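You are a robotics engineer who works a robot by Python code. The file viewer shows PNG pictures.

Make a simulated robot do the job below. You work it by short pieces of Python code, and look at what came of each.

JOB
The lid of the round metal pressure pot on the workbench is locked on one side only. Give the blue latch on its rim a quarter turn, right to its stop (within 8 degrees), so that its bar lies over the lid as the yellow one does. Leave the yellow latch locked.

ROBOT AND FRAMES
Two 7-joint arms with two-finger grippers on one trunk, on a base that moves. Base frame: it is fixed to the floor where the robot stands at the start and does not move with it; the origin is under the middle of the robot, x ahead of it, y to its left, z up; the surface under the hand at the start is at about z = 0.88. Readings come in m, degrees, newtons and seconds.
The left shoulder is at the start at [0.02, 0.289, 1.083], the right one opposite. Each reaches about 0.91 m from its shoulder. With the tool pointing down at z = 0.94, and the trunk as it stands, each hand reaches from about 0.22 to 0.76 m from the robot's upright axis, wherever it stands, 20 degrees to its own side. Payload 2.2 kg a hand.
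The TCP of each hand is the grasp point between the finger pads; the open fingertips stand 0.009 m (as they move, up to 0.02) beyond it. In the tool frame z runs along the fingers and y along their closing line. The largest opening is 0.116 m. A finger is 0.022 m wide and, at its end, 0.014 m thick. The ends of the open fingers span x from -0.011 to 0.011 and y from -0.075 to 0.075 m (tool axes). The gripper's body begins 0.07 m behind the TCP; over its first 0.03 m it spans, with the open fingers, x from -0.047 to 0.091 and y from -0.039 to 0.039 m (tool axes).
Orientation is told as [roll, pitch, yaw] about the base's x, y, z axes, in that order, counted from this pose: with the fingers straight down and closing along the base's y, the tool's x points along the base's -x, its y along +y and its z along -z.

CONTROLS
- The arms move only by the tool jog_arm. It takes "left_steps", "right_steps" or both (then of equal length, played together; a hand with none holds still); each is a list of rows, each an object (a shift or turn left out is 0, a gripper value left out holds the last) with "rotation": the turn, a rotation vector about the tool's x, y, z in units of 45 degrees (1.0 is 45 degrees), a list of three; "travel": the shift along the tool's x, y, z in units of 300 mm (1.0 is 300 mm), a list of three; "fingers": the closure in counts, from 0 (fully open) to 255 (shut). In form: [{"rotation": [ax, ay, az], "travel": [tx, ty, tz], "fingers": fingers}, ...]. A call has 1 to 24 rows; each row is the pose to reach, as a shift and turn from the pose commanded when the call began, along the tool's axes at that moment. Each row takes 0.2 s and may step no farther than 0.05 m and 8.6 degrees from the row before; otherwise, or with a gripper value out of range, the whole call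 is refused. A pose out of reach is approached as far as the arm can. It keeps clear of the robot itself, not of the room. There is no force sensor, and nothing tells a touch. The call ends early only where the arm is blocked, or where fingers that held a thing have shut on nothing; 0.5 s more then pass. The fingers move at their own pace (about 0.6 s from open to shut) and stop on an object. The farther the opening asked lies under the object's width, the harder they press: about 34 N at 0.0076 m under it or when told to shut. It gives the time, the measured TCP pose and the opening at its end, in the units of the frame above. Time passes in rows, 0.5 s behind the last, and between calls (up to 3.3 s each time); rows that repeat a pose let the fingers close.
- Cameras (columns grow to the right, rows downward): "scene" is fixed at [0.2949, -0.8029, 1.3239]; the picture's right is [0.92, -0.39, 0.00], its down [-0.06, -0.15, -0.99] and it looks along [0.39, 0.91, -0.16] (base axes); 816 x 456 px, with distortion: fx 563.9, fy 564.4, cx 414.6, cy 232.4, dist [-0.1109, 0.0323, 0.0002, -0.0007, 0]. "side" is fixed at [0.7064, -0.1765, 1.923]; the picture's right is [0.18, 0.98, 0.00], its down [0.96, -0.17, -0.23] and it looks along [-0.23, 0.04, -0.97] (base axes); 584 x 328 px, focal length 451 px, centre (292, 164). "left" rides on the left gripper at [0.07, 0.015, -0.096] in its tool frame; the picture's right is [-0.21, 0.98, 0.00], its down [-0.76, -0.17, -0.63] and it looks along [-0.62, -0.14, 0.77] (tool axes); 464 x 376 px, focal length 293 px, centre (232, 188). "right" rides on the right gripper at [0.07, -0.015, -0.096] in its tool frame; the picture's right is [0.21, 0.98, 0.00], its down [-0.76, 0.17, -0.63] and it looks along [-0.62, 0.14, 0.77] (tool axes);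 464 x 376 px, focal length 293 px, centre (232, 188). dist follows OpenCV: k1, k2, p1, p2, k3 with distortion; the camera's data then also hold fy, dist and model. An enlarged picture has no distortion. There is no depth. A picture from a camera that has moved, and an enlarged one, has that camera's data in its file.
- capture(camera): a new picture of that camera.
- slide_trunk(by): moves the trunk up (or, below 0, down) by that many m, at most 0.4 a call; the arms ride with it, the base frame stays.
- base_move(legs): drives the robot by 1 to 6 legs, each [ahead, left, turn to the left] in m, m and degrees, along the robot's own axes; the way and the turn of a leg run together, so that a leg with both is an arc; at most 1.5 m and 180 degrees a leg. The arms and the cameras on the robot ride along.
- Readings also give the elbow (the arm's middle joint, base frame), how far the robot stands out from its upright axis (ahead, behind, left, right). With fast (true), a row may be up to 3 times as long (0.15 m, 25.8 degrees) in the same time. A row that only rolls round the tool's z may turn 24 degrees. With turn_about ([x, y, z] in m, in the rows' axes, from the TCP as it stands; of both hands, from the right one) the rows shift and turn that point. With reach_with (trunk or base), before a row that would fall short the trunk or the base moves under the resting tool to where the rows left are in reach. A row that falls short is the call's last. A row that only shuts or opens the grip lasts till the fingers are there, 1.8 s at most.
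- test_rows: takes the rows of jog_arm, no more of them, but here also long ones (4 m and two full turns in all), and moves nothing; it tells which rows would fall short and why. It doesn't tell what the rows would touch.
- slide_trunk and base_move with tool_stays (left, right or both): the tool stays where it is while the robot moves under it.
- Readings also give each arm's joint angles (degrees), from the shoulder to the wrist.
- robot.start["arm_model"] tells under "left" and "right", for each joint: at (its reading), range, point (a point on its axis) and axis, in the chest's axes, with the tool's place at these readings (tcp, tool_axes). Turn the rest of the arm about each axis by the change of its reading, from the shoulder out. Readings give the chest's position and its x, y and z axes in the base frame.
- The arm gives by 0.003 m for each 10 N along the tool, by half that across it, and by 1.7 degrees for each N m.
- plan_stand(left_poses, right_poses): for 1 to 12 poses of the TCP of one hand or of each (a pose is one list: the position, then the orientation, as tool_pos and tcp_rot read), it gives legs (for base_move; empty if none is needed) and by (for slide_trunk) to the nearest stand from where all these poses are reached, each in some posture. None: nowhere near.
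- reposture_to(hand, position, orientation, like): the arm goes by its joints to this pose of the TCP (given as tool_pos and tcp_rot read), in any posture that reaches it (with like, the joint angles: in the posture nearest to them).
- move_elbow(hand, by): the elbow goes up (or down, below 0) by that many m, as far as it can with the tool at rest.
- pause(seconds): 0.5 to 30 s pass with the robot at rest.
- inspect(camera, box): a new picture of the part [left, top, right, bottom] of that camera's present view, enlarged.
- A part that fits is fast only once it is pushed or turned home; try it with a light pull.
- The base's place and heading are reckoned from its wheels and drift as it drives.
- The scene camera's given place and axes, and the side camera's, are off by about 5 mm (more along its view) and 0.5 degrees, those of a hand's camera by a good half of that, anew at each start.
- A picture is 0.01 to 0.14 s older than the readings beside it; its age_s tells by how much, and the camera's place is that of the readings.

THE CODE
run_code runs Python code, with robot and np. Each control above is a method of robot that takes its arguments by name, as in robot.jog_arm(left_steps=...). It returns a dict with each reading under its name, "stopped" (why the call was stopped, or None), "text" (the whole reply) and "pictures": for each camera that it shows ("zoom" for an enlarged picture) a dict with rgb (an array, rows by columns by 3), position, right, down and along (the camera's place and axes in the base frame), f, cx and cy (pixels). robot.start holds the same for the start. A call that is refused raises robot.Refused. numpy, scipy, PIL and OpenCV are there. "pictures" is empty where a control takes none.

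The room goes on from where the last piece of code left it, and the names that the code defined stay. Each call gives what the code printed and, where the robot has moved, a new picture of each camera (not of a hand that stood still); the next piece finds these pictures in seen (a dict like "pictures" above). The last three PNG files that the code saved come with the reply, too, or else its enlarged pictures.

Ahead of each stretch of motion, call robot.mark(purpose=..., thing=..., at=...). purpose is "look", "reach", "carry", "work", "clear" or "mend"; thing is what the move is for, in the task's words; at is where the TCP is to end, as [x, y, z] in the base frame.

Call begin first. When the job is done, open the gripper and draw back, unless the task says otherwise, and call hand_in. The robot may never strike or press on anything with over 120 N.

Request:
begin()

```text
The code runs in /workdir/runs/start0.
time: 0.0
left_tool_pos: [0.4626, 0.1025, 1.3251]
left_tcp_rot: [0.0, 0.1, 0.0]
left_finger_gap: 0.1143
left_joint angles: [158.9, -5.2, 27.7, 52.3, -5.5, -106.4, 26.1]
left_elbow: [0.1772, 0.2399, 1.4073]
right_tool_pos: [0.3883, -0.326, 1.2775]
right_tcp_rot: [0.1, 0.1, 0.0]
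right_finger_gap: 0.1143
right_joint angles: [170.0, 33.5, 38.2, 88.2, -33.4, -102.9, 30.7]
right_elbow: [0.097, -0.4735, 1.39]
trunk travel left (down, up): [-0.226, 0.264]
robot x, y, heading: [0.0021, -0.0037, -0.0]
stands out: [0.514, 0.274, 0.349, 0.56]
chest position: [0.0037, -0.002, 1.0813]
chest axes: [[1.0, 0.0, -0.003], [0.0, 1.0, 0.0019], [0.003, -0.0019, 1.0]]
at 0 s; pictures: scene, right, left, side
```

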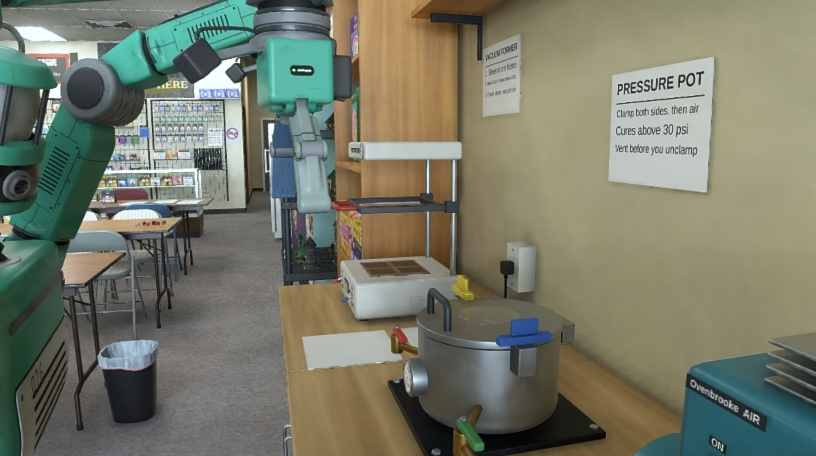

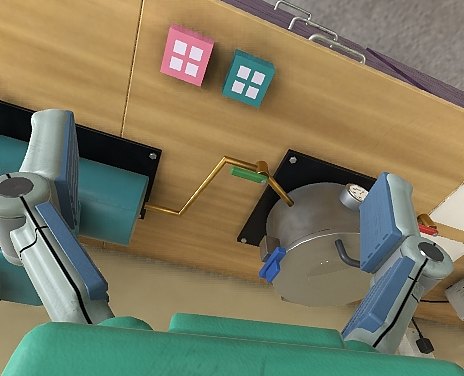

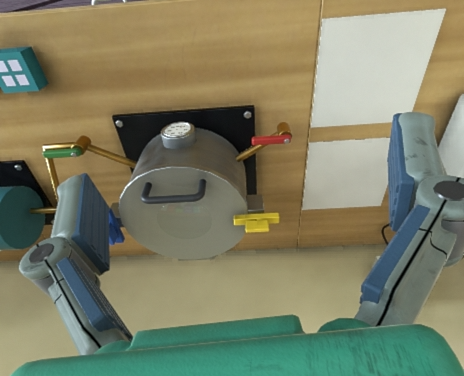

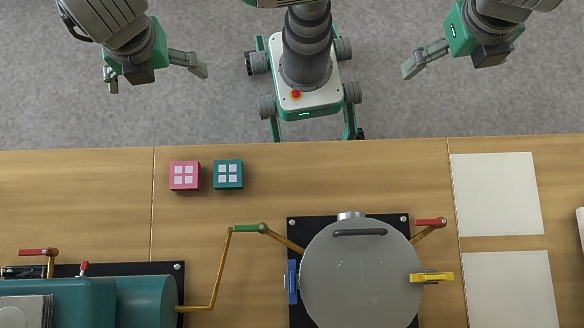

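```python
from PIL import Image
print(robot.start.keys())
for k,v in robot.start['pictures'].items():
    print(k,{a:b for a,b in v.items() if a!='rgb'})
z1=robot.inspect(camera='side',box=[260,230,350,320])
z2=robot.inspect(camera='scene',box=[470,290,590,390])
z3=robot.inspect(camera='side',box=[385,235,475,325])
for z in (z1,z2,z3):
    p=z['pictures']['zoom'];print(p['rgb'].shape,{a:b for a,b in p.items() if a!='rgb'})
```

```text
dict_keys(['stopped', 'text', 'time', 'left_tool_pos', 'left_tcp_rot', 'left_finger_gap', 'left_joint angles', 'left_elbow', 'right_tool_pos', 'right_tcp_rot', 'right_finger_gap', 'right_joint angles', 'right_elbow', 'trunk travel left (down, up)', 'robot x, y, heading', 'stands out', 'chest position', 'chest axes', 'pictures', 'arm_model'])
scene {'position': array([ 0.2949, -0.8029,  1.3239]), 'right': array([ 0.9208, -0.3901,  0.    ]), 'down': array([-0.062 , -0.1464, -0.9873]), 'along': array([ 0.3851,  0.9091, -0.1589]), 'f': 563.9, 'cx': 414.6, 'cy': 232.4, 'fy': 564.4, 'dist': array([-0.1109,  0.0323,  0.0002, -0.0007,  0.    ]), 'model': 'radial', 'age_s': 0.037}
right {'position': array([ 0.3188, -0.3405,  1.3742]), 'right': array([-0.2143,  0.9767,  0.0013]), 'down': array([0.7573, 0.1653, 0.6319]), 'along': array([ 0.617 ,  0.1364, -0.7751]), 'f': 293.1, 'cx': 232.0, 'cy': 188.0, 'age_s': 0.034}
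left {'position': array([0.3934, 0.1193, 1.4219]), 'right': array([2.136e-01, 9.769e-01, 5.000e-04]), 'down': array([ 0.7567, -0.1658,  0.6324]), 'along': array([ 0.6179, -0.1346, -0.7747]), 'f': 293.1, 'cx': 232.0, 'cy': 188.0, 'age_s': 0.044}
side {'position': array([ 0.7064, -0.1765,  1.923 ]), 'right': array([0.1762, 0.9844, 0.    ]), 'down': array([ 0.9577, -0.1714, -0.2312]), 'along': array([-0.2275,  0.0407, -0.9729]), 'f': 450.6, 'cx': 292.0, 'cy': 164.0, 'age_s': 0.047}
(328, 584, 3) {'position': array([ 0.7064, -0.1765,  1.923 ]), 'right': array([0.1762, 0.9844, 0.    ]), 'down': array([ 0.9577, -0.1714, -0.2312]), 'along': array([-0.2275,  0.0407, -0.9729]), 'f': 1642.1, 'cx': 244.6, 'cy': -240.5, 'age_s': 0.047}
(453, 816, 3) {'position': array([ 0.2949, -0.8029,  1.3239]), 'right': array([ 0.9208, -0.3901,  0.    ]), 'down': array([-0.062 , -0.1464, -0.9873]), 'along': array([ 0.3851,  0.9091, -0.1589]), 'f': 2480.6, 'cx': -107.9, 'cy': -253.7, 'age_s': 0.037}
(328, 584, 3) {'position': array([ 0.7064, -0.1765,  1.923 ]), 'right': array([0.1762, 0.9844, 0.    ]), 'down': array([ 0.9577, -0.1714, -0.2312]), 'along': array([-0.2275,  0.0407, -0.9729]), 'f': 1642.1, 'cx': -210.9, 'cy': -258.8, 'age_s': 0.047}
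at 0 s; pictures: 002_zoom.png, 003_zoom.png, 004_zoom.png
```

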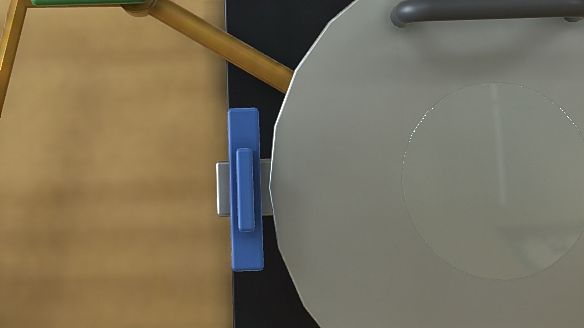

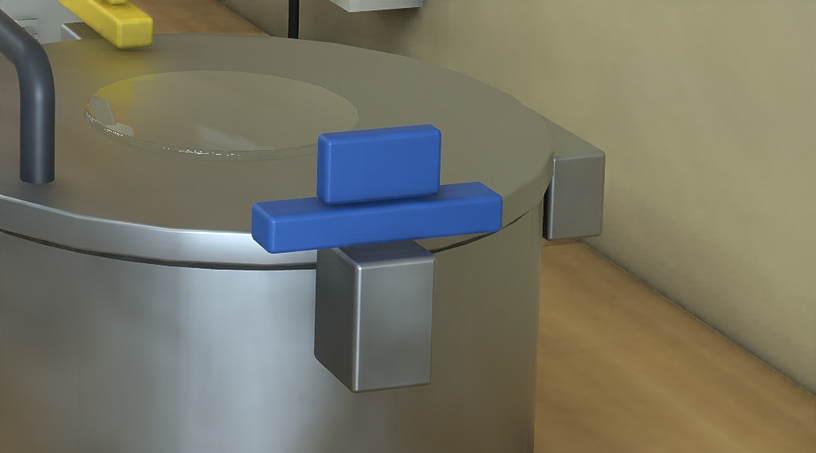

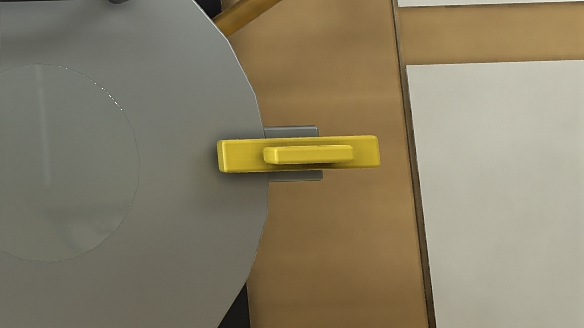

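```python
def ray(p,u,v):
    d=p['right']*(u-p['cx'])/p['f']+p['down']*(v-p['cy'])/p.get('fy',p['f'])+p['along']
    return np.array(p['position']),d/np.linalg.norm(d)
def tri(rs):
    A=np.zeros((3,3));b=np.zeros(3)
    for o,d in rs:
        M=np.eye(3)-np.outer(d,d);A+=M;b+=M@o
    x=np.linalg.solve(A,b)
    return x,[round(float(np.linalg.norm(np.cross(x-o,d))),4) for o,d in rs]
def atz(p,u,v,z):
    o,d=ray(p,u,v);return o+d*(z-o[2])/d[2]
def proj(p,x):
    r=np.array(x)-p['position'];w=r@p['along']
    return np.array([p['cx']+p['f']*(r@p['right'])/w,p['cy']+p['f']*(r@p['down'])/w])
P1,P2,P3=[z['pictures']['zoom'] for z in (z1,z2,z3)]
print(tri([ray(P1,245.5,190),ray(P2,379,130)]))
print(tri([ray(P1,244,149),ray(P2,322,135)]))
print(tri([ray(P1,247,231),ray(P2,436,126)]))
z4=robot.inspect(camera='right',box=[240,225,310,295])
z5=robot.inspect(camera='left',box=[220,185,295,250])
z6=robot.inspect(camera='scene',box=[435,265,495,310])
```

```text
(array([ 0.724751  , -0.17890963,  1.08360439]), [0.0011, 0.0011])
(array([ 0.70538617, -0.17630902,  1.08366726]), [0.0008, 0.0008])
(array([ 0.74409042, -0.181597  ,  1.08327928]), [0.0011, 0.0011])
at 0 s; pictures: 005_zoom.png, 006_zoom.png, 007_zoom.png
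```

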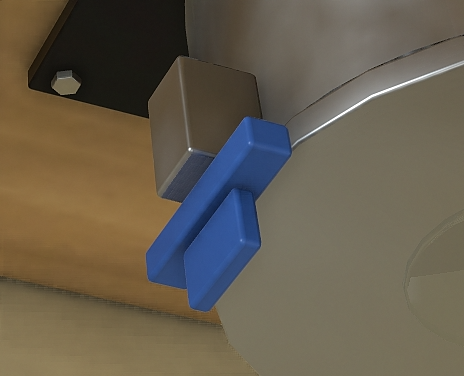

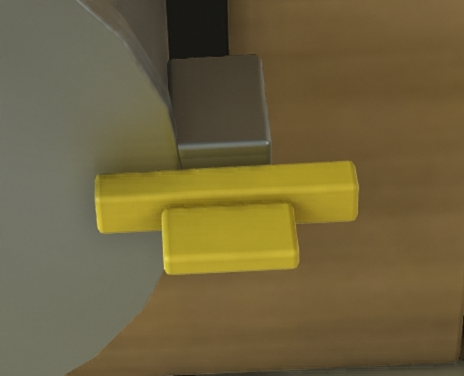

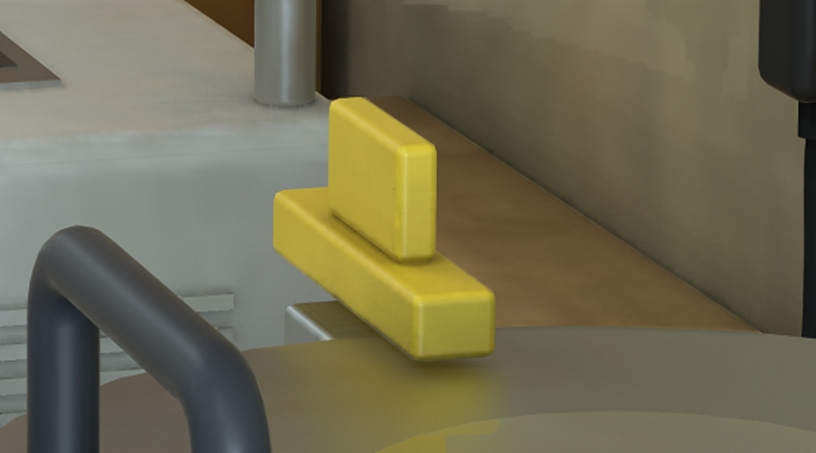

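```python
from scipy.spatial.transform import Rotation as Rot
P4,P5,P6=[z['pictures']['zoom'] for z in (z4,z5,z6)]
print(tri([ray(P1,244,149),ray(P2,322,135),ray(P4,251,247)]))
print(tri([ray(P1,247,231),ray(P2,436,126),ray(P4,198,309)]))
print(tri([ray(P2,322,135),ray(P4,251,247)]))
print(tri([ray(P2,436,126),ray(P4,198,309)]))
# bar top near-outer corner
print('bar',tri([ray(P1,228,109),ray(P2,271,215),ray(P4,251,143)]))
print('bar',tri([ray(P1,232,271),ray(P2,502,197),ray(P4,147,281)]))
a=atz(P1,243.5,108,1.061);b=atz(P1,248,271,1.061);print(a,b,np.degrees(np.arctan2(*(b-a)[[1,0]])))
c=atz(P3,218,157,1.061);d=atz(P3,380,151,1.061);print(c,d,np.degrees(np.arctan2(*(d-c)[[1,0]])))
print('line',np.degrees(np.arctan2(*((c+d-a-b))[[1,0]])))
print('table edge',atz(robot.start['pictures']['side'],292,142,0.88),atz(robot.start['pictures']['side'],100,148,0.88))
print(robot.plan_stand(right_poses=[[0.725,-0.179,1.15,0,0,-9],[0.725,-0.179,1.08,0,0,-9],[0.725,-0.179,1.08,0,0,-99],[0.725,-0.179,1.08,0,0,81]])['text'])
print(robot.start['arm_model']['right'])
```

```text
(array([ 0.70555467, -0.17631811,  1.08424846]), [0.0007, 0.0011, 0.0007])
(array([ 0.7440703 , -0.18157409,  1.08319024]), [0.0011, 0.0011, 0.0001])
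(array([ 0.70497311, -0.1763498 ,  1.08447308]), [0.0008, 0.0008])
(array([ 0.74261922, -0.18199809,  1.08379544]), [0.0002, 0.0002])
bar (array([ 0.68447903, -0.18075637,  1.06228423]), [0.0008, 0.0004, 0.0004])
bar (array([ 0.76265271, -0.1921339 ,  1.06141225]), [0.0015, 0.0014, 0.0006])
[ 0.6858471  -0.17340897  1.061     ] [ 0.76511976 -0.18528683  1.061     ] -8.521551711379004
[0.75739841 0.03612019 1.061     ] [0.76905254 0.11804615 1.061     ] 81.90388607878472
line 81.62720422649396
table edge [ 0.408929   -0.12327859  0.88      ] [ 0.34249269 -0.57941668  0.88      ]
legs: [[0.075, 0.0, 0.0], [0.0, 0.0, 30.0]]
by: 0.0
{'at': [169.97, 33.5, 38.23, 88.2, -33.37, -102.93, 30.73], 'range': [[-66.0, 170.0], [-23.0, 147.0], [-147.0, 147.0], [2.0, 144.0], [-164.0, 164.0], [-115.0, 115.0], [-172.0, 172.0]], 'point': [[0.0167, -0.2136, 0.0015], [0.0167, -0.2866, 0.0016], [0.0323, -0.3467, 0.0915], [0.0947, -0.4708, 0.3073], [0.1883, -0.4348, 0.3572], [0.3794, -0.3209, 0.409], [0.3797, -0.321, 0.354]], 'axis': [[0.0, -1.0, 0.0019], [0.9852, -0.0003, -0.1713], [0.1428, -0.5504, 0.8226], [-0.5354, 0.656, 0.5319], [0.8365, 0.4988, 0.2268], [0.5113, -0.8594, 0.0046], [0.005, -0.0024, -1.0]], 'slides': [False, False, False, False, False, False, False], 'tcp': [0.3805, -0.3213, 0.2014], 'tool_axes': [[-1.0, -0.0003, -0.005], [-0.0003, 1.0, -0.0024], [0.005, -0.0024, -1.0]]}
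at 0 s; pictures: scene, side
```

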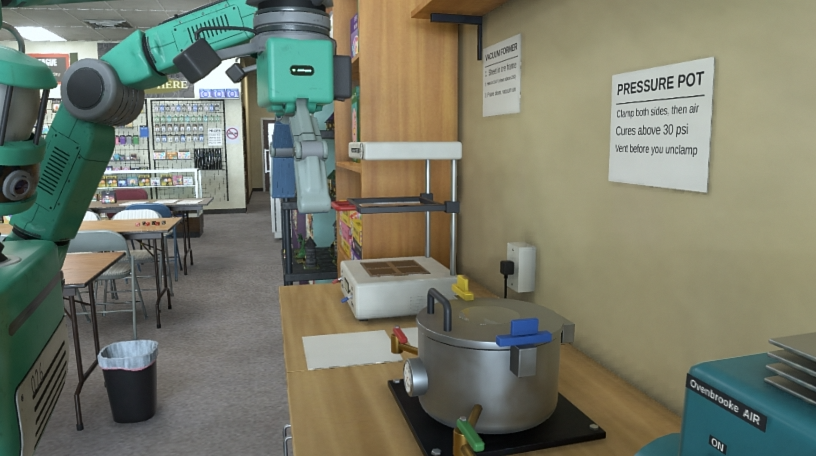

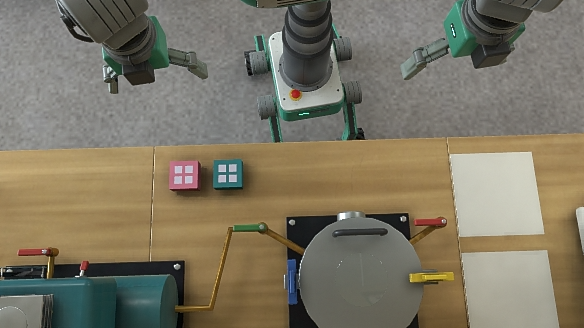

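```python
R0=np.diag([-1.,1,-1])
def Rm(rpy): return Rot.from_euler('xyz',rpy,degrees=True).as_matrix()@R0
def row(p0,Ra,p,Rb,f=None):
    r={'travel':(Ra.T@(np.array(p)-np.array(p0))/0.3).tolist(),'rotation':(Rot.from_matrix(Ra.T@Rb).as_rotvec(degrees=True)/45).tolist()}
    if f is not None:r['fingers']=int(f)
    return r
S=robot.start
p0=np.array(S['right_tool_pos']);Ra=Rm(S['right_tcp_rot'])
W=np.array([0.7247,-0.179,1.0838])
rows=[row(p0,Ra,[W[0],W[1],1.13],Rm([0,0,-8.5])),row(p0,Ra,[W[0],W[1],1.083],Rm([0,0,-8.5])),row(p0,Ra,[W[0],W[1],1.083],Rm([0,0,-98.5]))]
print(robot.test_rows(right_steps=rows)['text'])
for poses in ([[0.725,-0.179,1.13,0,0,-9],[0.725,-0.179,1.08,0,0,-9],[0.725,-0.179,1.08,0,0,-99]],[[0.725,-0.179,1.08,0,0,-9]]):
    print(robot.plan_stand(right_poses=poses)['text'])
zz=robot.inspect(camera='side',box=[220,20,400,160])
```

```text
right hand would fall short: row 1, 2, 3 (row 1: the arm is stretched; short by 0.076 m and 2.0 degrees; no clear posture reaches the last pose from here; it does with the base 0.1 m ahead and 0.0 to the left; it does with the tool turned by [18.0, -24.0, 0.0] degrees about the base axes; with reach_with the robot looks for a place from which the rows are in reach)
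legs: [[0.075, 0.0, 0.0], [0.0, 0.0, 30.0]]
by: 0.0
legs: [[0.15, 0.0, 0.0]]
by: 0.2
at 0 s; pictures: scene, side, 013_zoom.png
```

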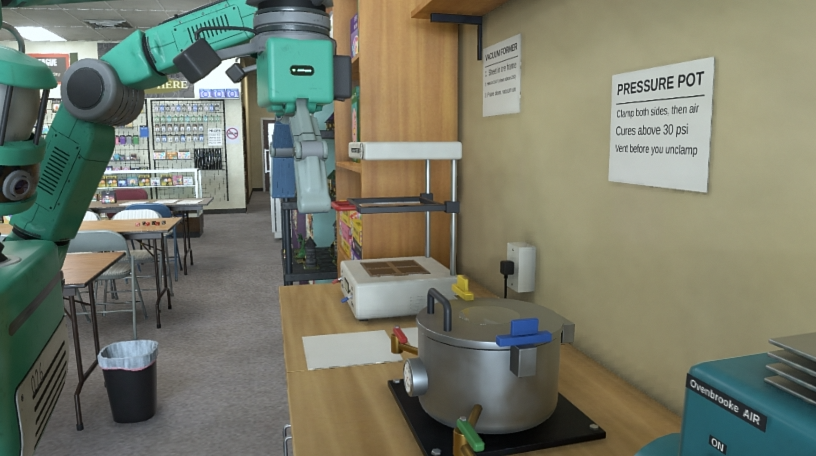

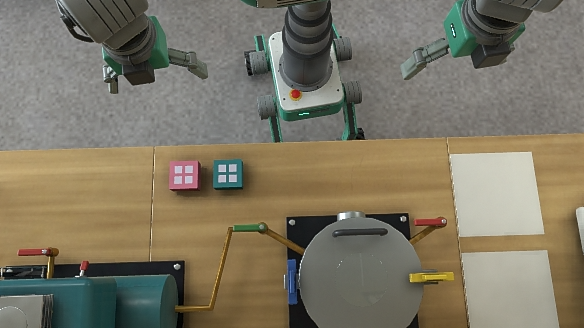

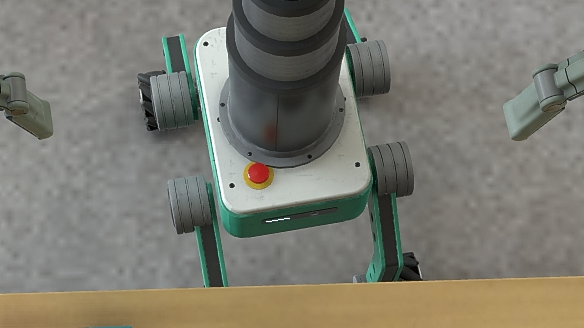

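```python
import cv2
PS=S['pictures']
def und(u,v):
    p=PS['scene'];K=np.array([[p['f'],0,p['cx']],[0,p['fy'],p['cy']],[0,0,1]])
    return cv2.undistortPoints(np.array([[[u,v]]],float),K,p['dist'],P=K)[0,0]
e=np.array([np.cos(np.radians(-8.3)),np.sin(np.radians(-8.3)),0])
print('front edge',atz(PS['side'],292,142,0.88)@e,'back',atz(PS['left'],300,249,0.88)@e,atz(PS['right'],200,269,0.88)@e)
wall=atz(PS['left'],300,249,0.88)@e
o,d=ray(PS['scene'],*und(481,16));x=o+d*(wall-o@e)/(d@e);print('shelf at wall',x)
y=atz(PS['scene'],*und(412,17),x[2]);print('shelf front',y,y@e)
PZ=zz['pictures']['zoom']
for n,(u,v,z) in dict(rearwheel=(146,100,0.08),frontwheel_rear=(412,254,0.08),bodyfront=(300,205,0.35)).items():print(n,atz(PZ,u,v,z))
a1=robot.inspect(camera='right',box=[220,0,464,130])
a2=robot.inspect(camera='scene',box=[240,380,340,456])
from scipy.optimize import least_squares
M=S['arm_model']['right']
def fk(q):
    T=np.eye(4);pts=[]
    for i in range(7):
        a=np.array(M['axis'][i]);p=np.array(M['point'][i]);pts.append(T[:3,:3]@p+T[:3,3])
        R=Rot.from_rotvec(a/np.linalg.norm(a)*np.radians(q[i]-M['at'][i])).as_matrix()
        A=np.eye(4);A[:3,:3]=R;A[:3,3]=p-R@p;T=T@A
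    return T[:3,:3]@M['tcp']+T[:3,3],T[:3,:3]@np.array(M['tool_axes']).T,pts
lo,hi=np.array(M['range']).T
def ik(p,R,q0):
    f=lambda q:np.r_[(fk(q)[0]-p)*100,Rot.from_matrix(fk(q)[1]@R.T).as_rotvec()*30,(q-q0)*0.002]
    r=least_squares(f,np.clip(q0,lo+.1,hi-.1),bounds=(lo,hi));return r.x,np.linalg.norm(fk(r.x)[0]-p)
for dx,dz in [(0.05,0.2),(0.06,0.15),(0.06,0.2),(0.08,0.15)]:
    q=np.array(M['at'])
    for z in (1.13,1.08):
        q,er=ik(np.array([W[0],W[1],z])-np.array(S['chest position'])-[dx,0,dz],Rm([0,0,-8.5]),q);print(dx,dz,z,q.round(0),round(er,4))
```

```text
front edge 0.42244182483348597 back 1.0530422940158828 1.0474700095595975
shelf at wall [1.1738605  0.75177198 1.70703989]
shelf front [0.98722097 0.85154918 1.70703989] 0.8539542063091001
rearwheel [-0.2145644  -0.21161463  0.08      ]
frontwheel_rear [0.17339327 0.22020696 0.08      ]
bodyfront [0.14107769 0.00515598 0.35      ]
0.05 0.2 1.13 [113.   4.  37.  48. -37. -75.  33.] 0.0
0.05 0.2 1.08 [109.   4.  36.  49. -38. -70.  33.] 0.0
0.06 0.15 1.13 [118.   5.  38.  50. -36. -78.  33.] 0.0
0.06 0.15 1.08 [115.   5.  37.  52. -37. -73.  34.] 0.0
0.06 0.2 1.13 [115.   6.  37.  52. -37. -73.  34.] 0.0
0.06 0.2 1.08 [111.   5.  36.  53. -38. -68.  35.] 0.0
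0.08 0.15 1.13 [121.   7.  37.  58. -36. -75.  36.] 0.0
0.08 0.15 1.08 [118.   7.  36.  61. -37. -69.  37.] 0.0
at 0 s; pictures: 015_zoom.png, 016_zoom.png
```

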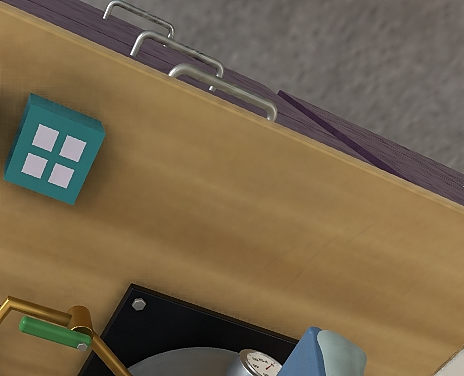

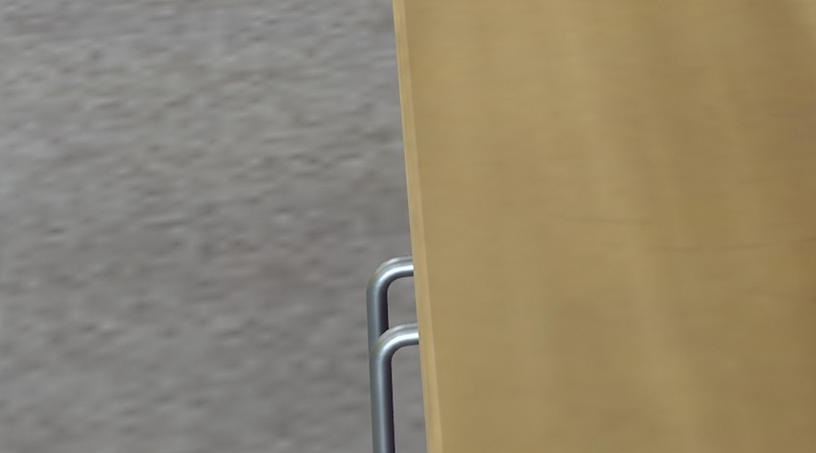

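```python
robot.mark(purpose='reach',thing='blue latch',at=[0.725,-0.179,1.083])
r=robot.slide_trunk(by=0.18,tool_stays='right');print(r['text'])
r=robot.base_move(legs=[[0.05,0,0]]);print(r['text'])
p0=np.array(r['right_tool_pos']);Ra=Rm(r['right_tcp_rot'])
rows=[row(p0,Ra,[W[0],W[1],1.135],Rm([0,0,-8.5])),row(p0,Ra,[W[0],W[1],1.083],Rm([0,0,-8.5])),row(p0,Ra,[W[0],W[1],1.083],Rm([0,0,-98.5]))]
print(robot.test_rows(right_steps=rows)['text'])
```

```text
time: 3.1
left_tool_pos: [0.4619, 0.1028, 1.506]
left_tcp_rot: [0.1, 0.1, 0.0]
left_finger_gap: 0.1143
left_joint angles: [159.0, -5.0, 27.9, 52.6, -5.7, -106.4, 26.2]
left_elbow: [0.1761, 0.2414, 1.5899]
right_tool_pos: [0.388, -0.3259, 1.2773]
right_tcp_rot: [0.1, 0.1, 0.0]
right_finger_gap: 0.1143
right_joint angles: [166.1, 42.2, 31.0, 115.0, -44.0, -79.2, 39.9]
right_elbow: [0.1146, -0.5217, 1.5274]
trunk travel left (down, up): [-0.406, 0.084]
robot x, y, heading: [0.0021, -0.0037, -0.0]
stands out: [0.514, 0.274, 0.348, 0.608]
chest position: [0.0037, -0.0014, 1.2609]
chest axes: [[1.0, 0.0, -0.003], [0.0, 1.0, 0.0021], [0.003, -0.0021, 1.0]]
time: 4.5
left_tool_pos: [0.5178, 0.1042, 1.5045]
left_tcp_rot: [0.1, 0.3, 0.1]
left_finger_gap: 0.1143
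left_joint angles: [158.8, -5.1, 27.9, 52.4, -5.7, -106.5, 26.2]
left_elbow: [0.228, 0.2406, 1.592]
right_tool_pos: [0.4429, -0.3263, 1.2769]
right_tcp_rot: [0.0, 0.4, 0.1]
right_finger_gap: 0.1143
right_joint angles: [166.1, 42.1, 31.0, 114.9, -43.9, -79.3, 39.8]
right_elbow: [0.164, -0.5205, 1.5276]
trunk travel left (down, up): [-0.406, 0.084]
robot x, y, heading: [0.051, -0.0036, 0.1]
stands out: [0.519, 0.296, 0.348, 0.608]
chest position: [0.0574, -0.0029, 1.2614]
chest axes: [[1.0, 0.0005, -0.0052], [-0.0005, 1.0, 0.0021], [0.0052, -0.0021, 1.0]]
every row is in reach
at 4 s; pictures: scene, right, left, side
```

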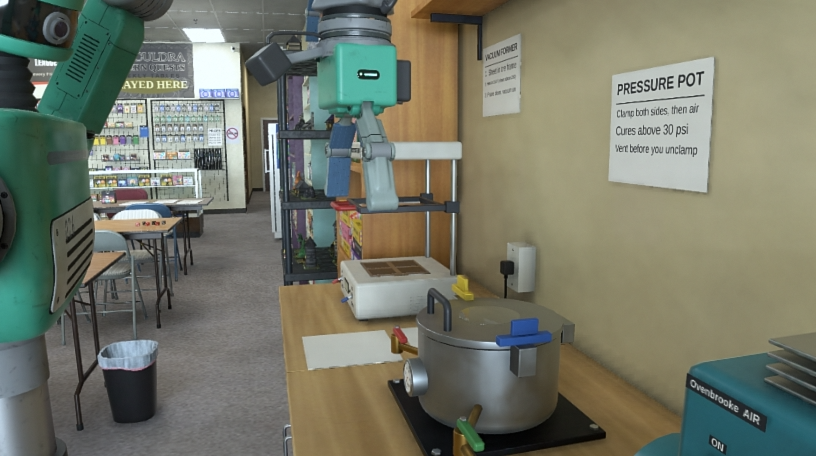

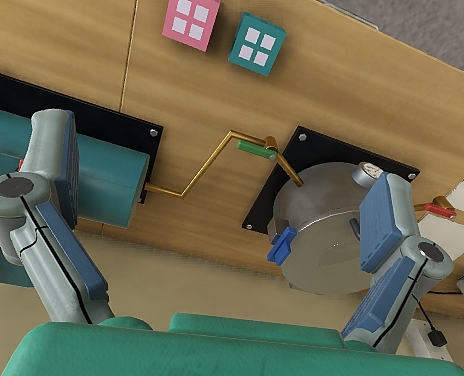

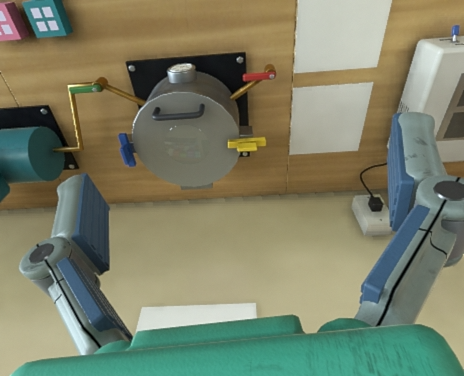

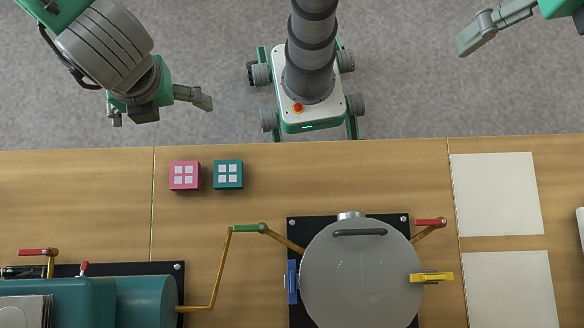

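```python
from scipy.spatial.transform import Slerp
def ease(n):
    t=np.arange(1,n+1)/n;return 0.5*t+0.5*(3*t*t-2*t**3)
def path(p0,Ra,p1,Rb,n,f=None,via=None):
    sl=Slerp([0,1],Rot.from_matrix([Ra,Rb]));p0=np.array(p0);p1=np.array(p1)
    via=(p0+p1)/2 if via is None else np.array(via)
    return [row(p0,Ra,(1-s)**2*p0+2*s*(1-s)*via+s*s*p1,sl(min(s,1)).as_matrix(),f) for s in ease(n)]
pre=np.array([W[0],W[1],1.125]);Rg=Rm([0,0,-8.4])
robot.mark(purpose='reach',thing='blue latch',at=pre.tolist())
r=robot.jog_arm(right_steps=path(p0,Ra,pre,Rg,12,f=165,via=[0.66,-0.213,1.22]));print(r['text'])
h=r['pictures']['right'] if 'right' in r['pictures'] else robot.capture(camera='right')['pictures']['right']
print(proj(h,W))
```

```text
time: 7.5
left_tool_pos: [0.515, 0.104, 1.5049]
left_tcp_rot: [0.2, 0.1, 0.0]
left_finger_gap: 0.1143
left_joint angles: [159.2, -5.2, 28.0, 52.7, -5.6, -106.3, 26.4]
left_elbow: [0.2256, 0.2418, 1.5914]
right_tool_pos: [0.7225, -0.1783, 1.1287]
right_tcp_rot: [0.1, -0.3, -8.2]
right_finger_gap: 0.0391
right_joint angles: [116.0, 5.6, 38.5, 51.2, -38.0, -74.9, 34.1]
right_elbow: [0.4094, -0.3028, 1.3968]
right joints allow a turn about the tool's z of: [150.0, -210.0]
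trunk travel left (down, up): [-0.406, 0.084]
robot x, y, heading: [0.0511, -0.0036, 0.1]
stands out: [0.722, 0.295, 0.35, 0.386]
chest position: [0.0574, -0.001, 1.2612]
chest axes: [[1.0, 0.0005, -0.0045], [-0.0005, 1.0, 0.0006], [0.0045, -0.0006, 1.0]]
[226.07306709 127.66226655]
at 7 s; pictures: scene, right, side
```

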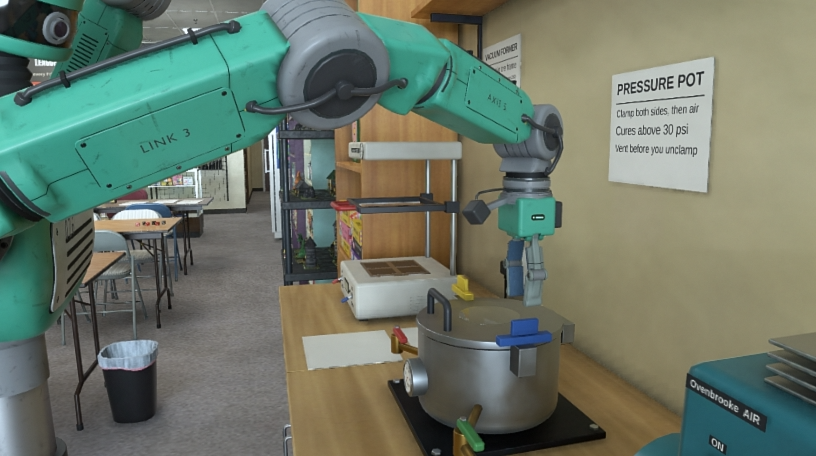

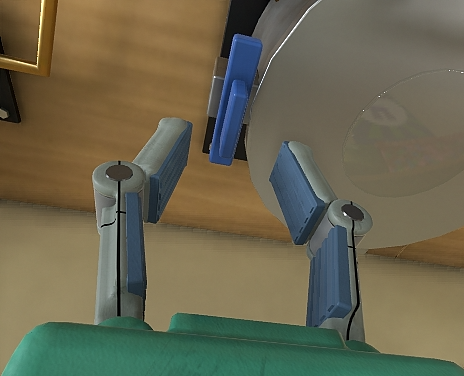

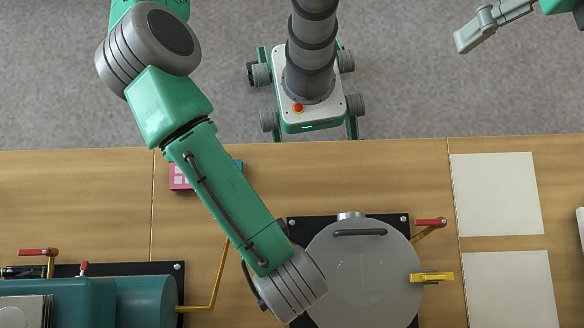

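```python
b1=robot.inspect(camera='right',box=[140,25,340,187]);print(b1['text'])
b2=robot.inspect(camera='scene',box=[460,270,600,360])
Q1,Q2=b1['pictures']['zoom'],b2['pictures']['zoom']
print({a:b for a,b in Q1.items() if a!='rgb'})
def box(c,yaw,L,T,z0,z1):
    u=np.array([np.cos(np.radians(yaw)),np.sin(np.radians(yaw)),0]);v=np.array([-u[1],u[0],0])
    P=[np.array([c[0],c[1],z])+a*L/2*u+b*T/2*v for z in (z0,z1) for a,b in ((-1,-1),(1,-1),(1,1),(-1,1))]
    return [(P[i],P[j]) for i,j in [(0,1),(1,2),(2,3),(3,0),(4,5),(5,6),(6,7),(7,4),(0,4),(1,5),(2,6),(3,7)]]
def draw(p,edges,name,s=2):
    im=cv2.resize(np.ascontiguousarray(p['rgb']),None,fx=s,fy=s,interpolation=cv2.INTER_CUBIC)
    for a,b in edges:cv2.line(im,tuple(int(round(x)) for x in proj(p,a)*s),tuple(int(round(x)) for x in proj(p,b)*s),(255,60,60),1,cv2.LINE_AA)
    Image.fromarray(im).save(name)
E=box(W,-8.4,0.042,0.008,W[2]-0.022,W[2])+box(W,-8.4,0.081,0.016,W[2]-0.034,W[2]-0.022)
draw(Q1,E,'a.png');draw(Q2,E,'b.png')
print(robot.capture(camera='right')['text'])
```

```text
2.32 times; it has an f, cx and cy of its own
{'position': array([ 0.6508, -0.1813,  1.2239]), 'right': array([-7.330e-02,  9.973e-01,  1.000e-04]), 'down': array([0.7703, 0.0565, 0.6352]), 'along': array([ 0.6335,  0.0466, -0.7724]), 'f': 680.1, 'cx': 213.4, 'cy': 378.2, 'age_s': 0.046}
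taken
at 7 s; pictures: a.png, b.png
```

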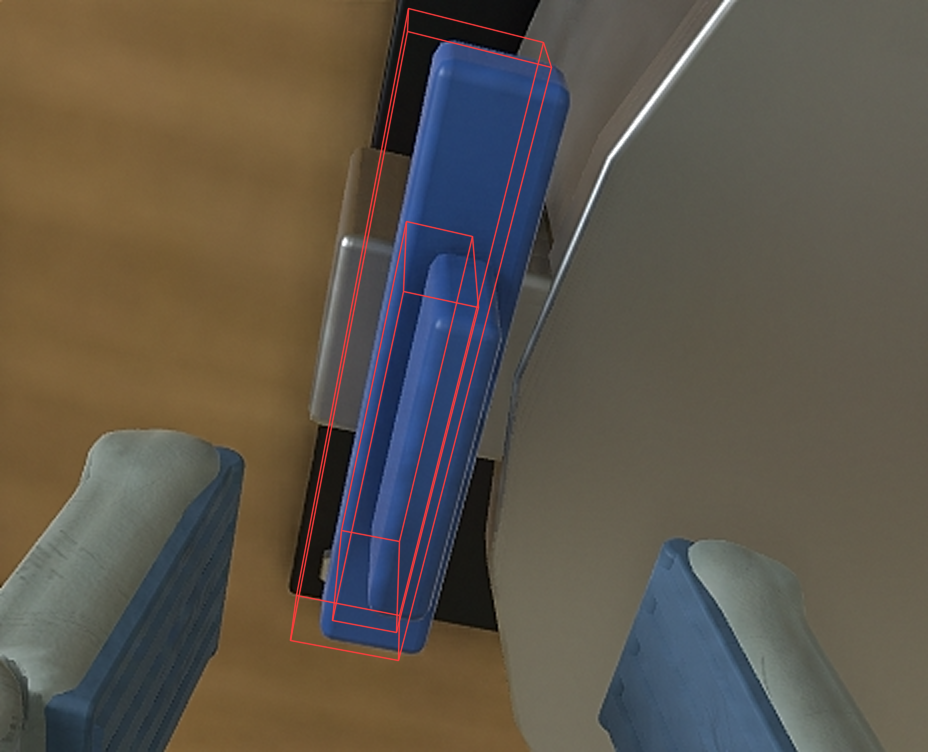

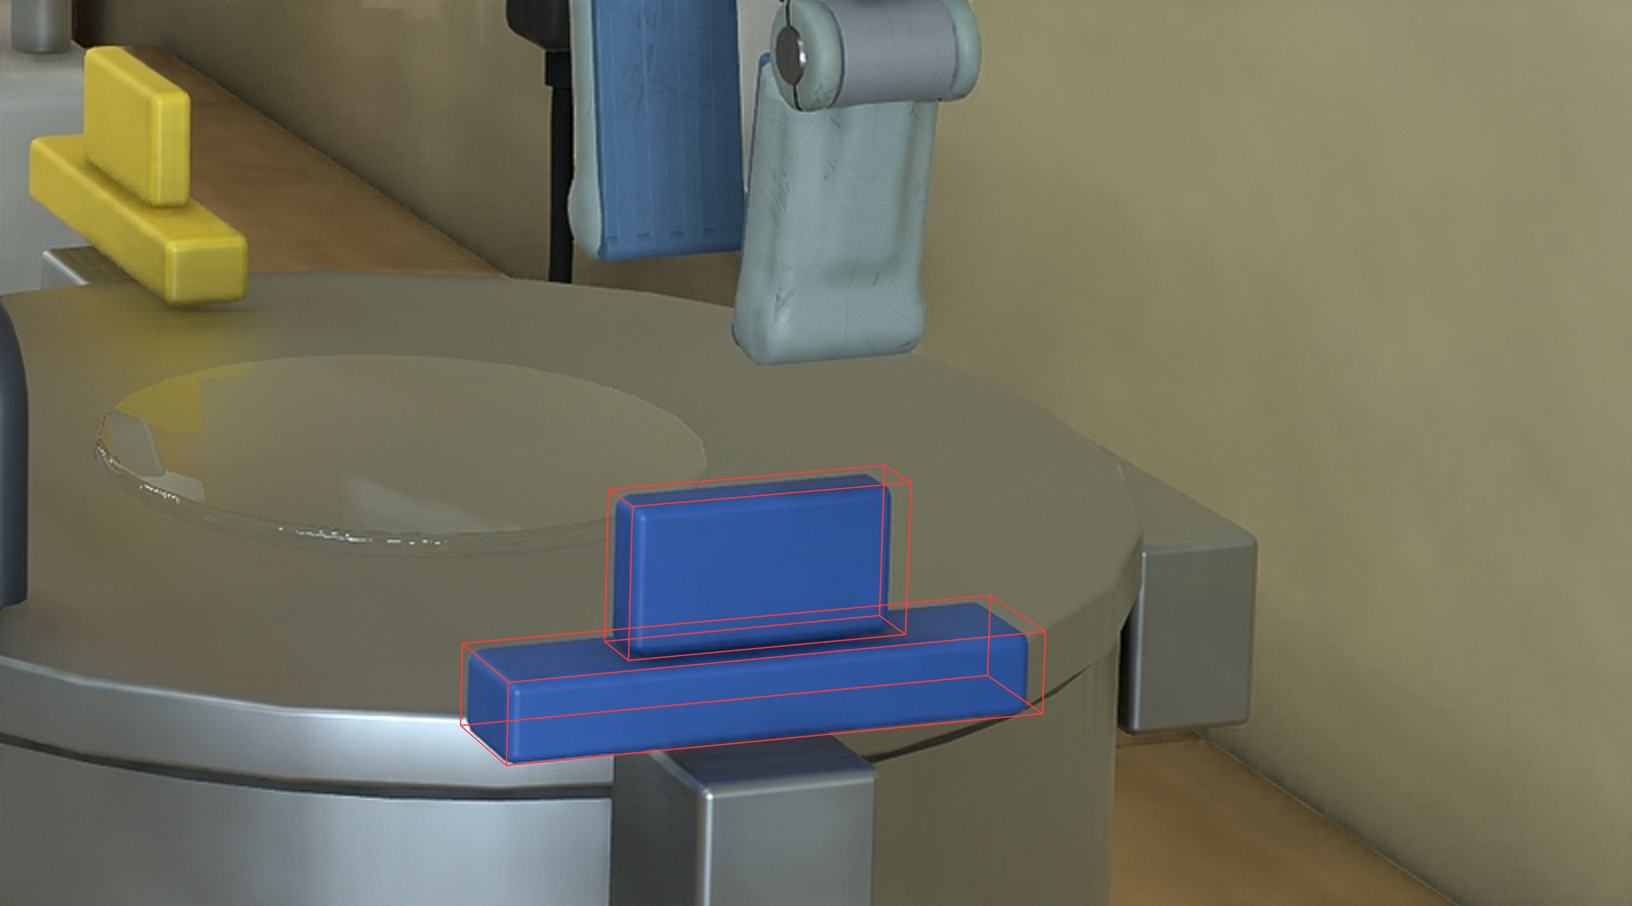

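```python
print(h['position'],h['along'],Q1['position'],Q1['along'])
p0=np.array(r['right_tool_pos']);Ra=Rm(r['right_tcp_rot'])
print('cam in tool',Ra.T@(h['position']-p0))
# pad tip corners (robot side) in hand cam, cut with tool plane x=0.011
for uv in [(243,458),(668,541)]:
    o,d=ray(Q1,uv[0]/2,uv[1]/2);o=Ra.T@(o-p0);d=Ra.T@d;print('tip',o+d*(0.011-o[0])/d[0])
for uv in [(217,652),(600,720)]:
    o,d=ray(Q1,uv[0]/2,uv[1]/2);o=Ra.T@(o-p0);d=Ra.T@d;print('tip',o+d*(-0.011-o[0])/d[0])
for sy in (1,-1):
    for sx in (1,-1): print(sx,sy,2*proj(Q2,p0+Ra@[sx*0.011,sy*0.0195,0.019]))
# silhouette fit
def contour(p):
    im=p['rgb'].astype(int);m=((im[...,2]-im[...,0]>45)&(im[...,2]-im[...,1]>33)).astype(np.uint8)
    m=cv2.morphologyEx(m,cv2.MORPH_CLOSE,np.ones((5,5),np.uint8))
    n,l=cv2.connectedComponents(m);u,v=proj(p,W-[0,0,0.01]).astype(int)
    ids=l[v-8:v+8,u-8:u+20].ravel();k=np.bincount(ids[ids>0]).argmax()
    return np.argwhere(l==k)[:,::-1]+0.5
ang=np.radians(np.arange(0,360,6));D=np.c_[np.cos(ang),np.sin(ang)]
def sup(p,c,yaw,s=1):
    rr=0.0015
    E=box(c,yaw,0.040*s-2*rr,0.008*s-2*rr,c[2]-0.022*s,c[2]-rr)+box(c,yaw,0.080*s-2*rr,0.016*s-2*rr,c[2]-0.034*s+rr,c[2]-0.022*s-rr)
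    X=[a for e_ in E for a in e_]
    return np.max([D@proj(p,x)+rr*p['f']/((x-p['position'])@p['along']) for x in X],0)
for views in ([Q1,Q2],[Q1,P4],[Q1,P1,Q2,P4]):
    obs=[(contour(p)@D.T).max(0)+0.5 for p in views]
    f=lambda x:np.concatenate([(sup(p,x[:3],x[3],x[4])-o)*((W-p['position'])@p['along'])/p['f']*1000 for p,o in zip(views,obs)])
    s=least_squares(f,np.r_[W,-8.4,1],x_scale=[.001,.001,.001,1,.02]);print(s.x.round(4),np.std(s.fun))
```

```text
[ 0.6508 -0.1813  1.2239] [ 0.6335  0.0466 -0.7724] [ 0.6508 -0.1813  1.2239] [ 0.6335  0.0466 -0.7724]
cam in tool [ 0.07003964 -0.01302901 -0.09559092]
tip [ 0.011      -0.01715197  0.01706298]
tip [0.011      0.02328795 0.01725455]
tip [-0.011      -0.01691102  0.01737249]
tip [-0.011       0.02331143  0.01738633]
1 1 [617.24286621 274.10363133]
-1 1 [760.16690837 262.53189321]
1 -1 [738.71569598 351.36642365]
-1 -1 [887.83406187 338.65337867]
[ 0.7263 -0.1756  1.0814 -8.4385  0.9831] 0.23117480766053924
[ 0.727  -0.1767  1.0816 -8.4431  0.9838] 0.772324291561061
[ 0.7253 -0.178   1.0827 -8.7303  0.9809] 1.0560927044271264
at 7 s; pictures: none, as the robot has not moved
```

```python
g=p0+np.array([0.0037,-0.0005,-0.0452])
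robot.mark(purpose='reach',thing='blue latch',at=g.tolist())
rows=path(p0,Ra,g,Rg,4)
rows.append(dict(rows[-1],fingers=255))
r=robot.jog_arm(right_steps=rows);print(r['text'])
c1=robot.inspect(camera='right',box=[130,50,350,230])
c2=robot.inspect(camera='scene',box=[460,280,600,370])
print(c1['pictures']['zoom']['position'])
```

```text
time: 9.5
left_tool_pos: [0.5155, 0.1045, 1.5048]
left_tcp_rot: [0.2, 0.1, 0.0]
left_finger_gap: 0.1143
left_joint angles: [159.2, -5.2, 28.0, 52.8, -5.6, -106.3, 26.4]
left_elbow: [0.2256, 0.2418, 1.5914]
right_tool_pos: [0.7259, -0.1774, 1.0814]
right_tcp_rot: [0.2, 0.2, -8.4]
right_finger_gap: 0.0078
right_joint angles: [111.6, 5.8, 39.2, 50.7, -40.3, -71.8, 34.8]
right_elbow: [0.4181, -0.303, 1.3785]
right joints allow a turn about the tool's z of: [150.0, -210.0]
trunk travel left (down, up): [-0.406, 0.084]
robot x, y, heading: [0.0511, -0.0036, 0.1]
stands out: [0.727, 0.295, 0.35, 0.387]
chest position: [0.0577, -0.0006, 1.2615]
chest axes: [[1.0, 0.0005, -0.0049], [-0.0005, 1.0, 0.0004], [0.0049, -0.0004, 1.0]]
[ 0.6545 -0.1821  1.1785]
at 10 s; pictures: scene, right, side, 028_zoom.png, 029_zoom.png
```

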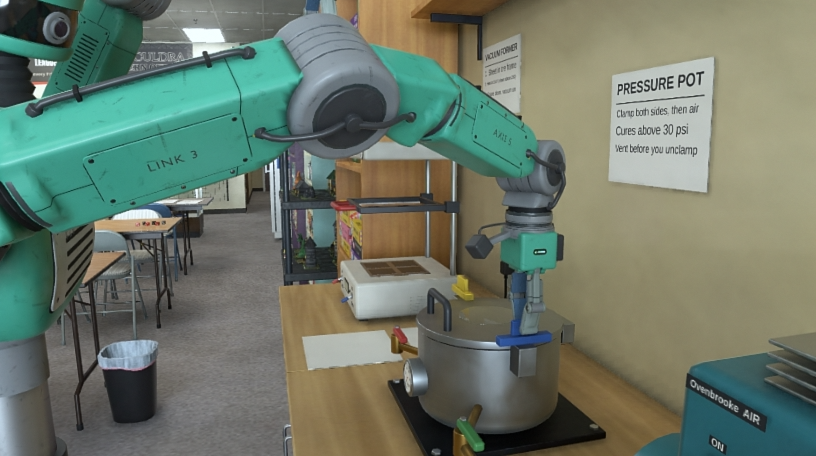

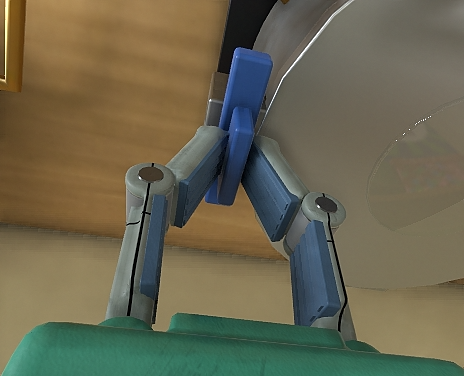

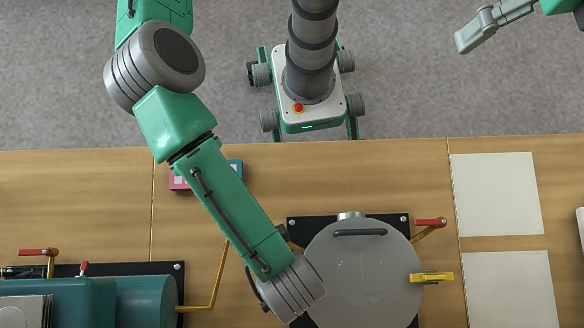

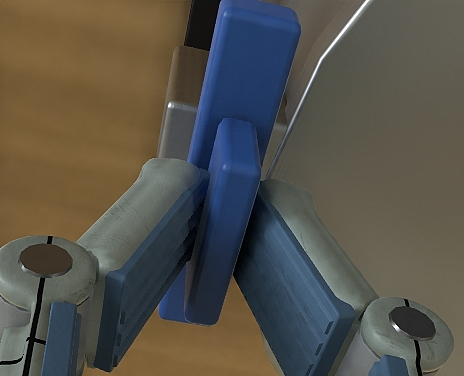

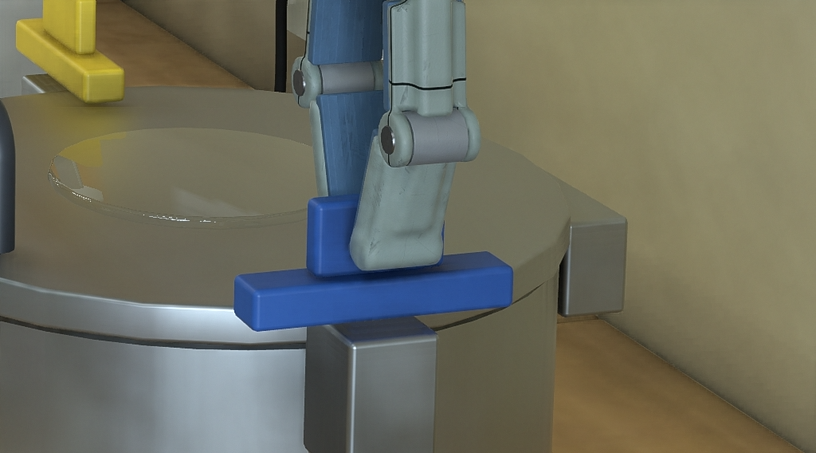

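```python
d0=robot.inspect(camera='scene',box=[480,305,570,360])['pictures']['zoom']
robot.mark(purpose='work',thing='blue latch',at=g.tolist())
r=robot.jog_arm(right_steps=[{'rotation':[0,0,a/45]} for a in (2,4.5)]);print(r['text'])
d1=robot.inspect(camera='scene',box=[480,305,570,360])['pictures']['zoom']
c3=robot.inspect(camera='right',box=[130,50,350,230])
```

```text
time: 10.2
left_tool_pos: [0.5149, 0.1041, 1.5044]
left_tcp_rot: [0.2, 0.1, 0.0]
left_finger_gap: 0.1143
left_joint angles: [159.3, -5.2, 28.0, 52.8, -5.6, -106.2, 26.4]
left_elbow: [0.2256, 0.2418, 1.5914]
right_tool_pos: [0.7257, -0.1775, 1.0815]
right_tcp_rot: [0.3, 0.1, -11.2]
right_finger_gap: 0.0086
right_joint angles: [111.8, 5.7, 38.7, 50.8, -39.6, -71.6, 37.4]
right_elbow: [0.4193, -0.3029, 1.3764]
right joints allow a turn about the tool's z of: [150.0, -220.0]
trunk travel left (down, up): [-0.406, 0.084]
robot x, y, heading: [0.0511, -0.0036, 0.1]
stands out: [0.727, 0.295, 0.351, 0.387]
chest position: [0.0577, -0.0005, 1.2615]
chest axes: [[1.0, 0.0005, -0.0048], [-0.0005, 1.0, 0.0002], [0.0048, -0.0002, 1.0]]
at 10 s; pictures: scene, side, 031_zoom.png, 033_zoom.png, 034_zoom.png
```

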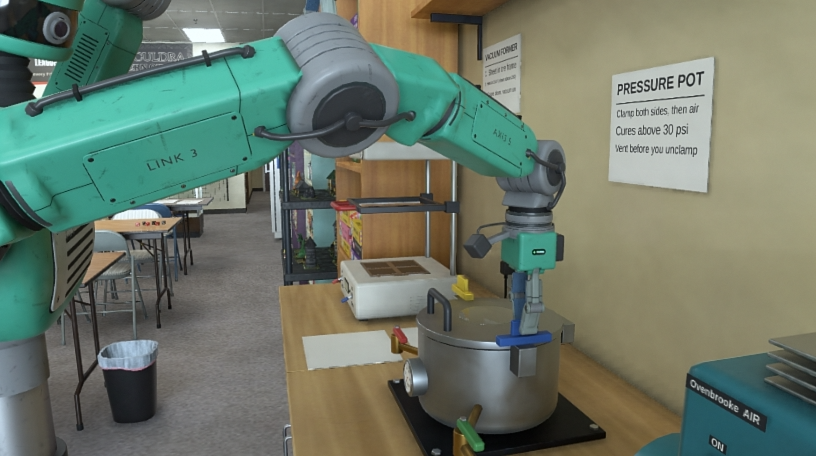

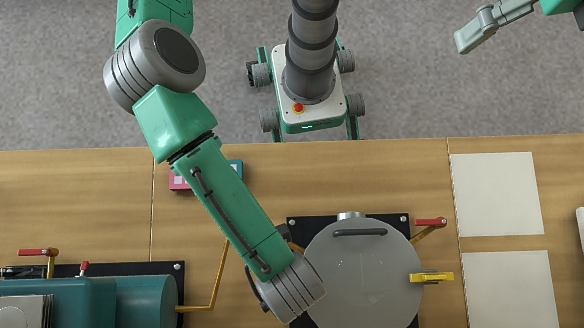

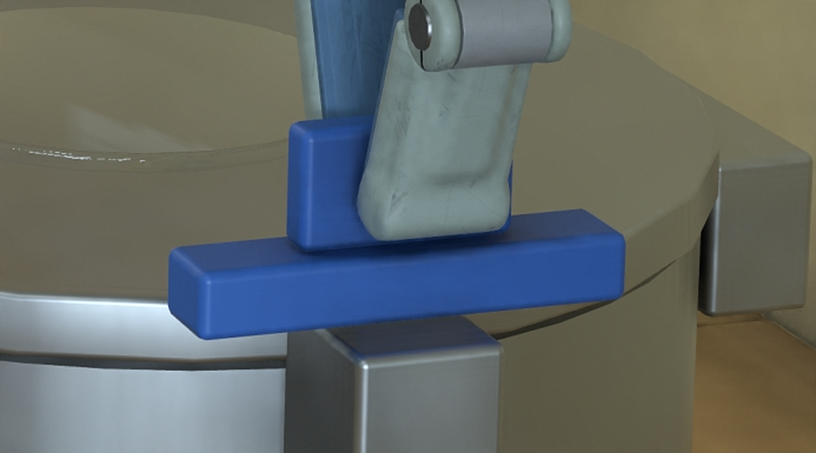

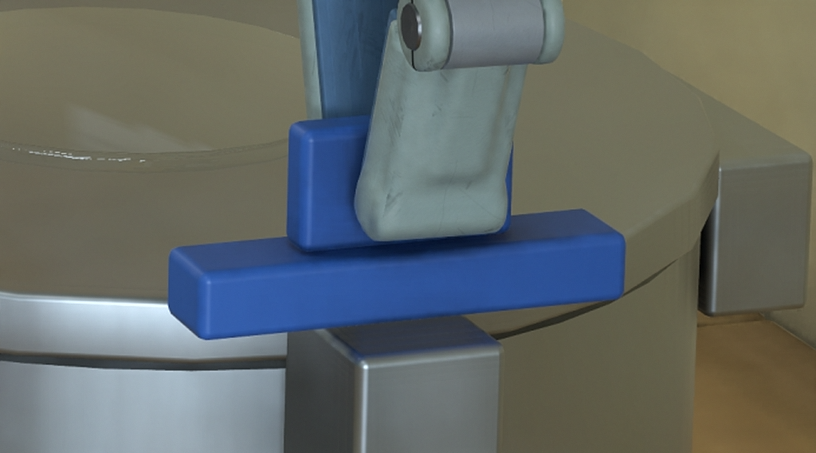

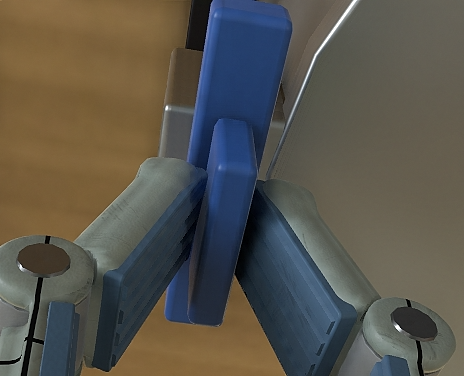

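```python
robot.mark(purpose='work',thing='blue latch',at=g.tolist())
r=robot.jog_arm(right_steps=[{'rotation':[0,0,a/45]} for a in (-5,-10)]);print(r['text'])
d2=robot.inspect(camera='scene',box=[480,305,570,360])['pictures']['zoom']
c4=robot.inspect(camera='right',box=[130,50,350,230])
```

```text
time: 10.9
left_tool_pos: [0.5151, 0.1041, 1.5044]
left_tcp_rot: [0.2, 0.1, 0.0]
left_finger_gap: 0.1143
left_joint angles: [159.3, -5.2, 28.0, 52.8, -5.6, -106.2, 26.4]
left_elbow: [0.2256, 0.2418, 1.5914]
right_tool_pos: [0.7257, -0.1773, 1.0814]
right_tcp_rot: [0.1, 0.2, -3.5]
right_finger_gap: 0.0076
right_joint angles: [111.6, 5.7, 39.3, 50.6, -40.5, -72.1, 29.9]
right_elbow: [0.4163, -0.305, 1.3741]
right joints allow a turn about the tool's z of: [160.0, -210.0]
trunk travel left (down, up): [-0.406, 0.084]
robot x, y, heading: [0.0511, -0.0036, 0.1]
stands out: [0.728, 0.295, 0.351, 0.387]
chest position: [0.0579, -0.0005, 1.2615]
chest axes: [[1.0, 0.0004, -0.005], [-0.0004, 1.0, 0.0002], [0.005, -0.0002, 1.0]]
at 11 s; pictures: scene, right, side, 037_zoom.png, 038_zoom.png
```

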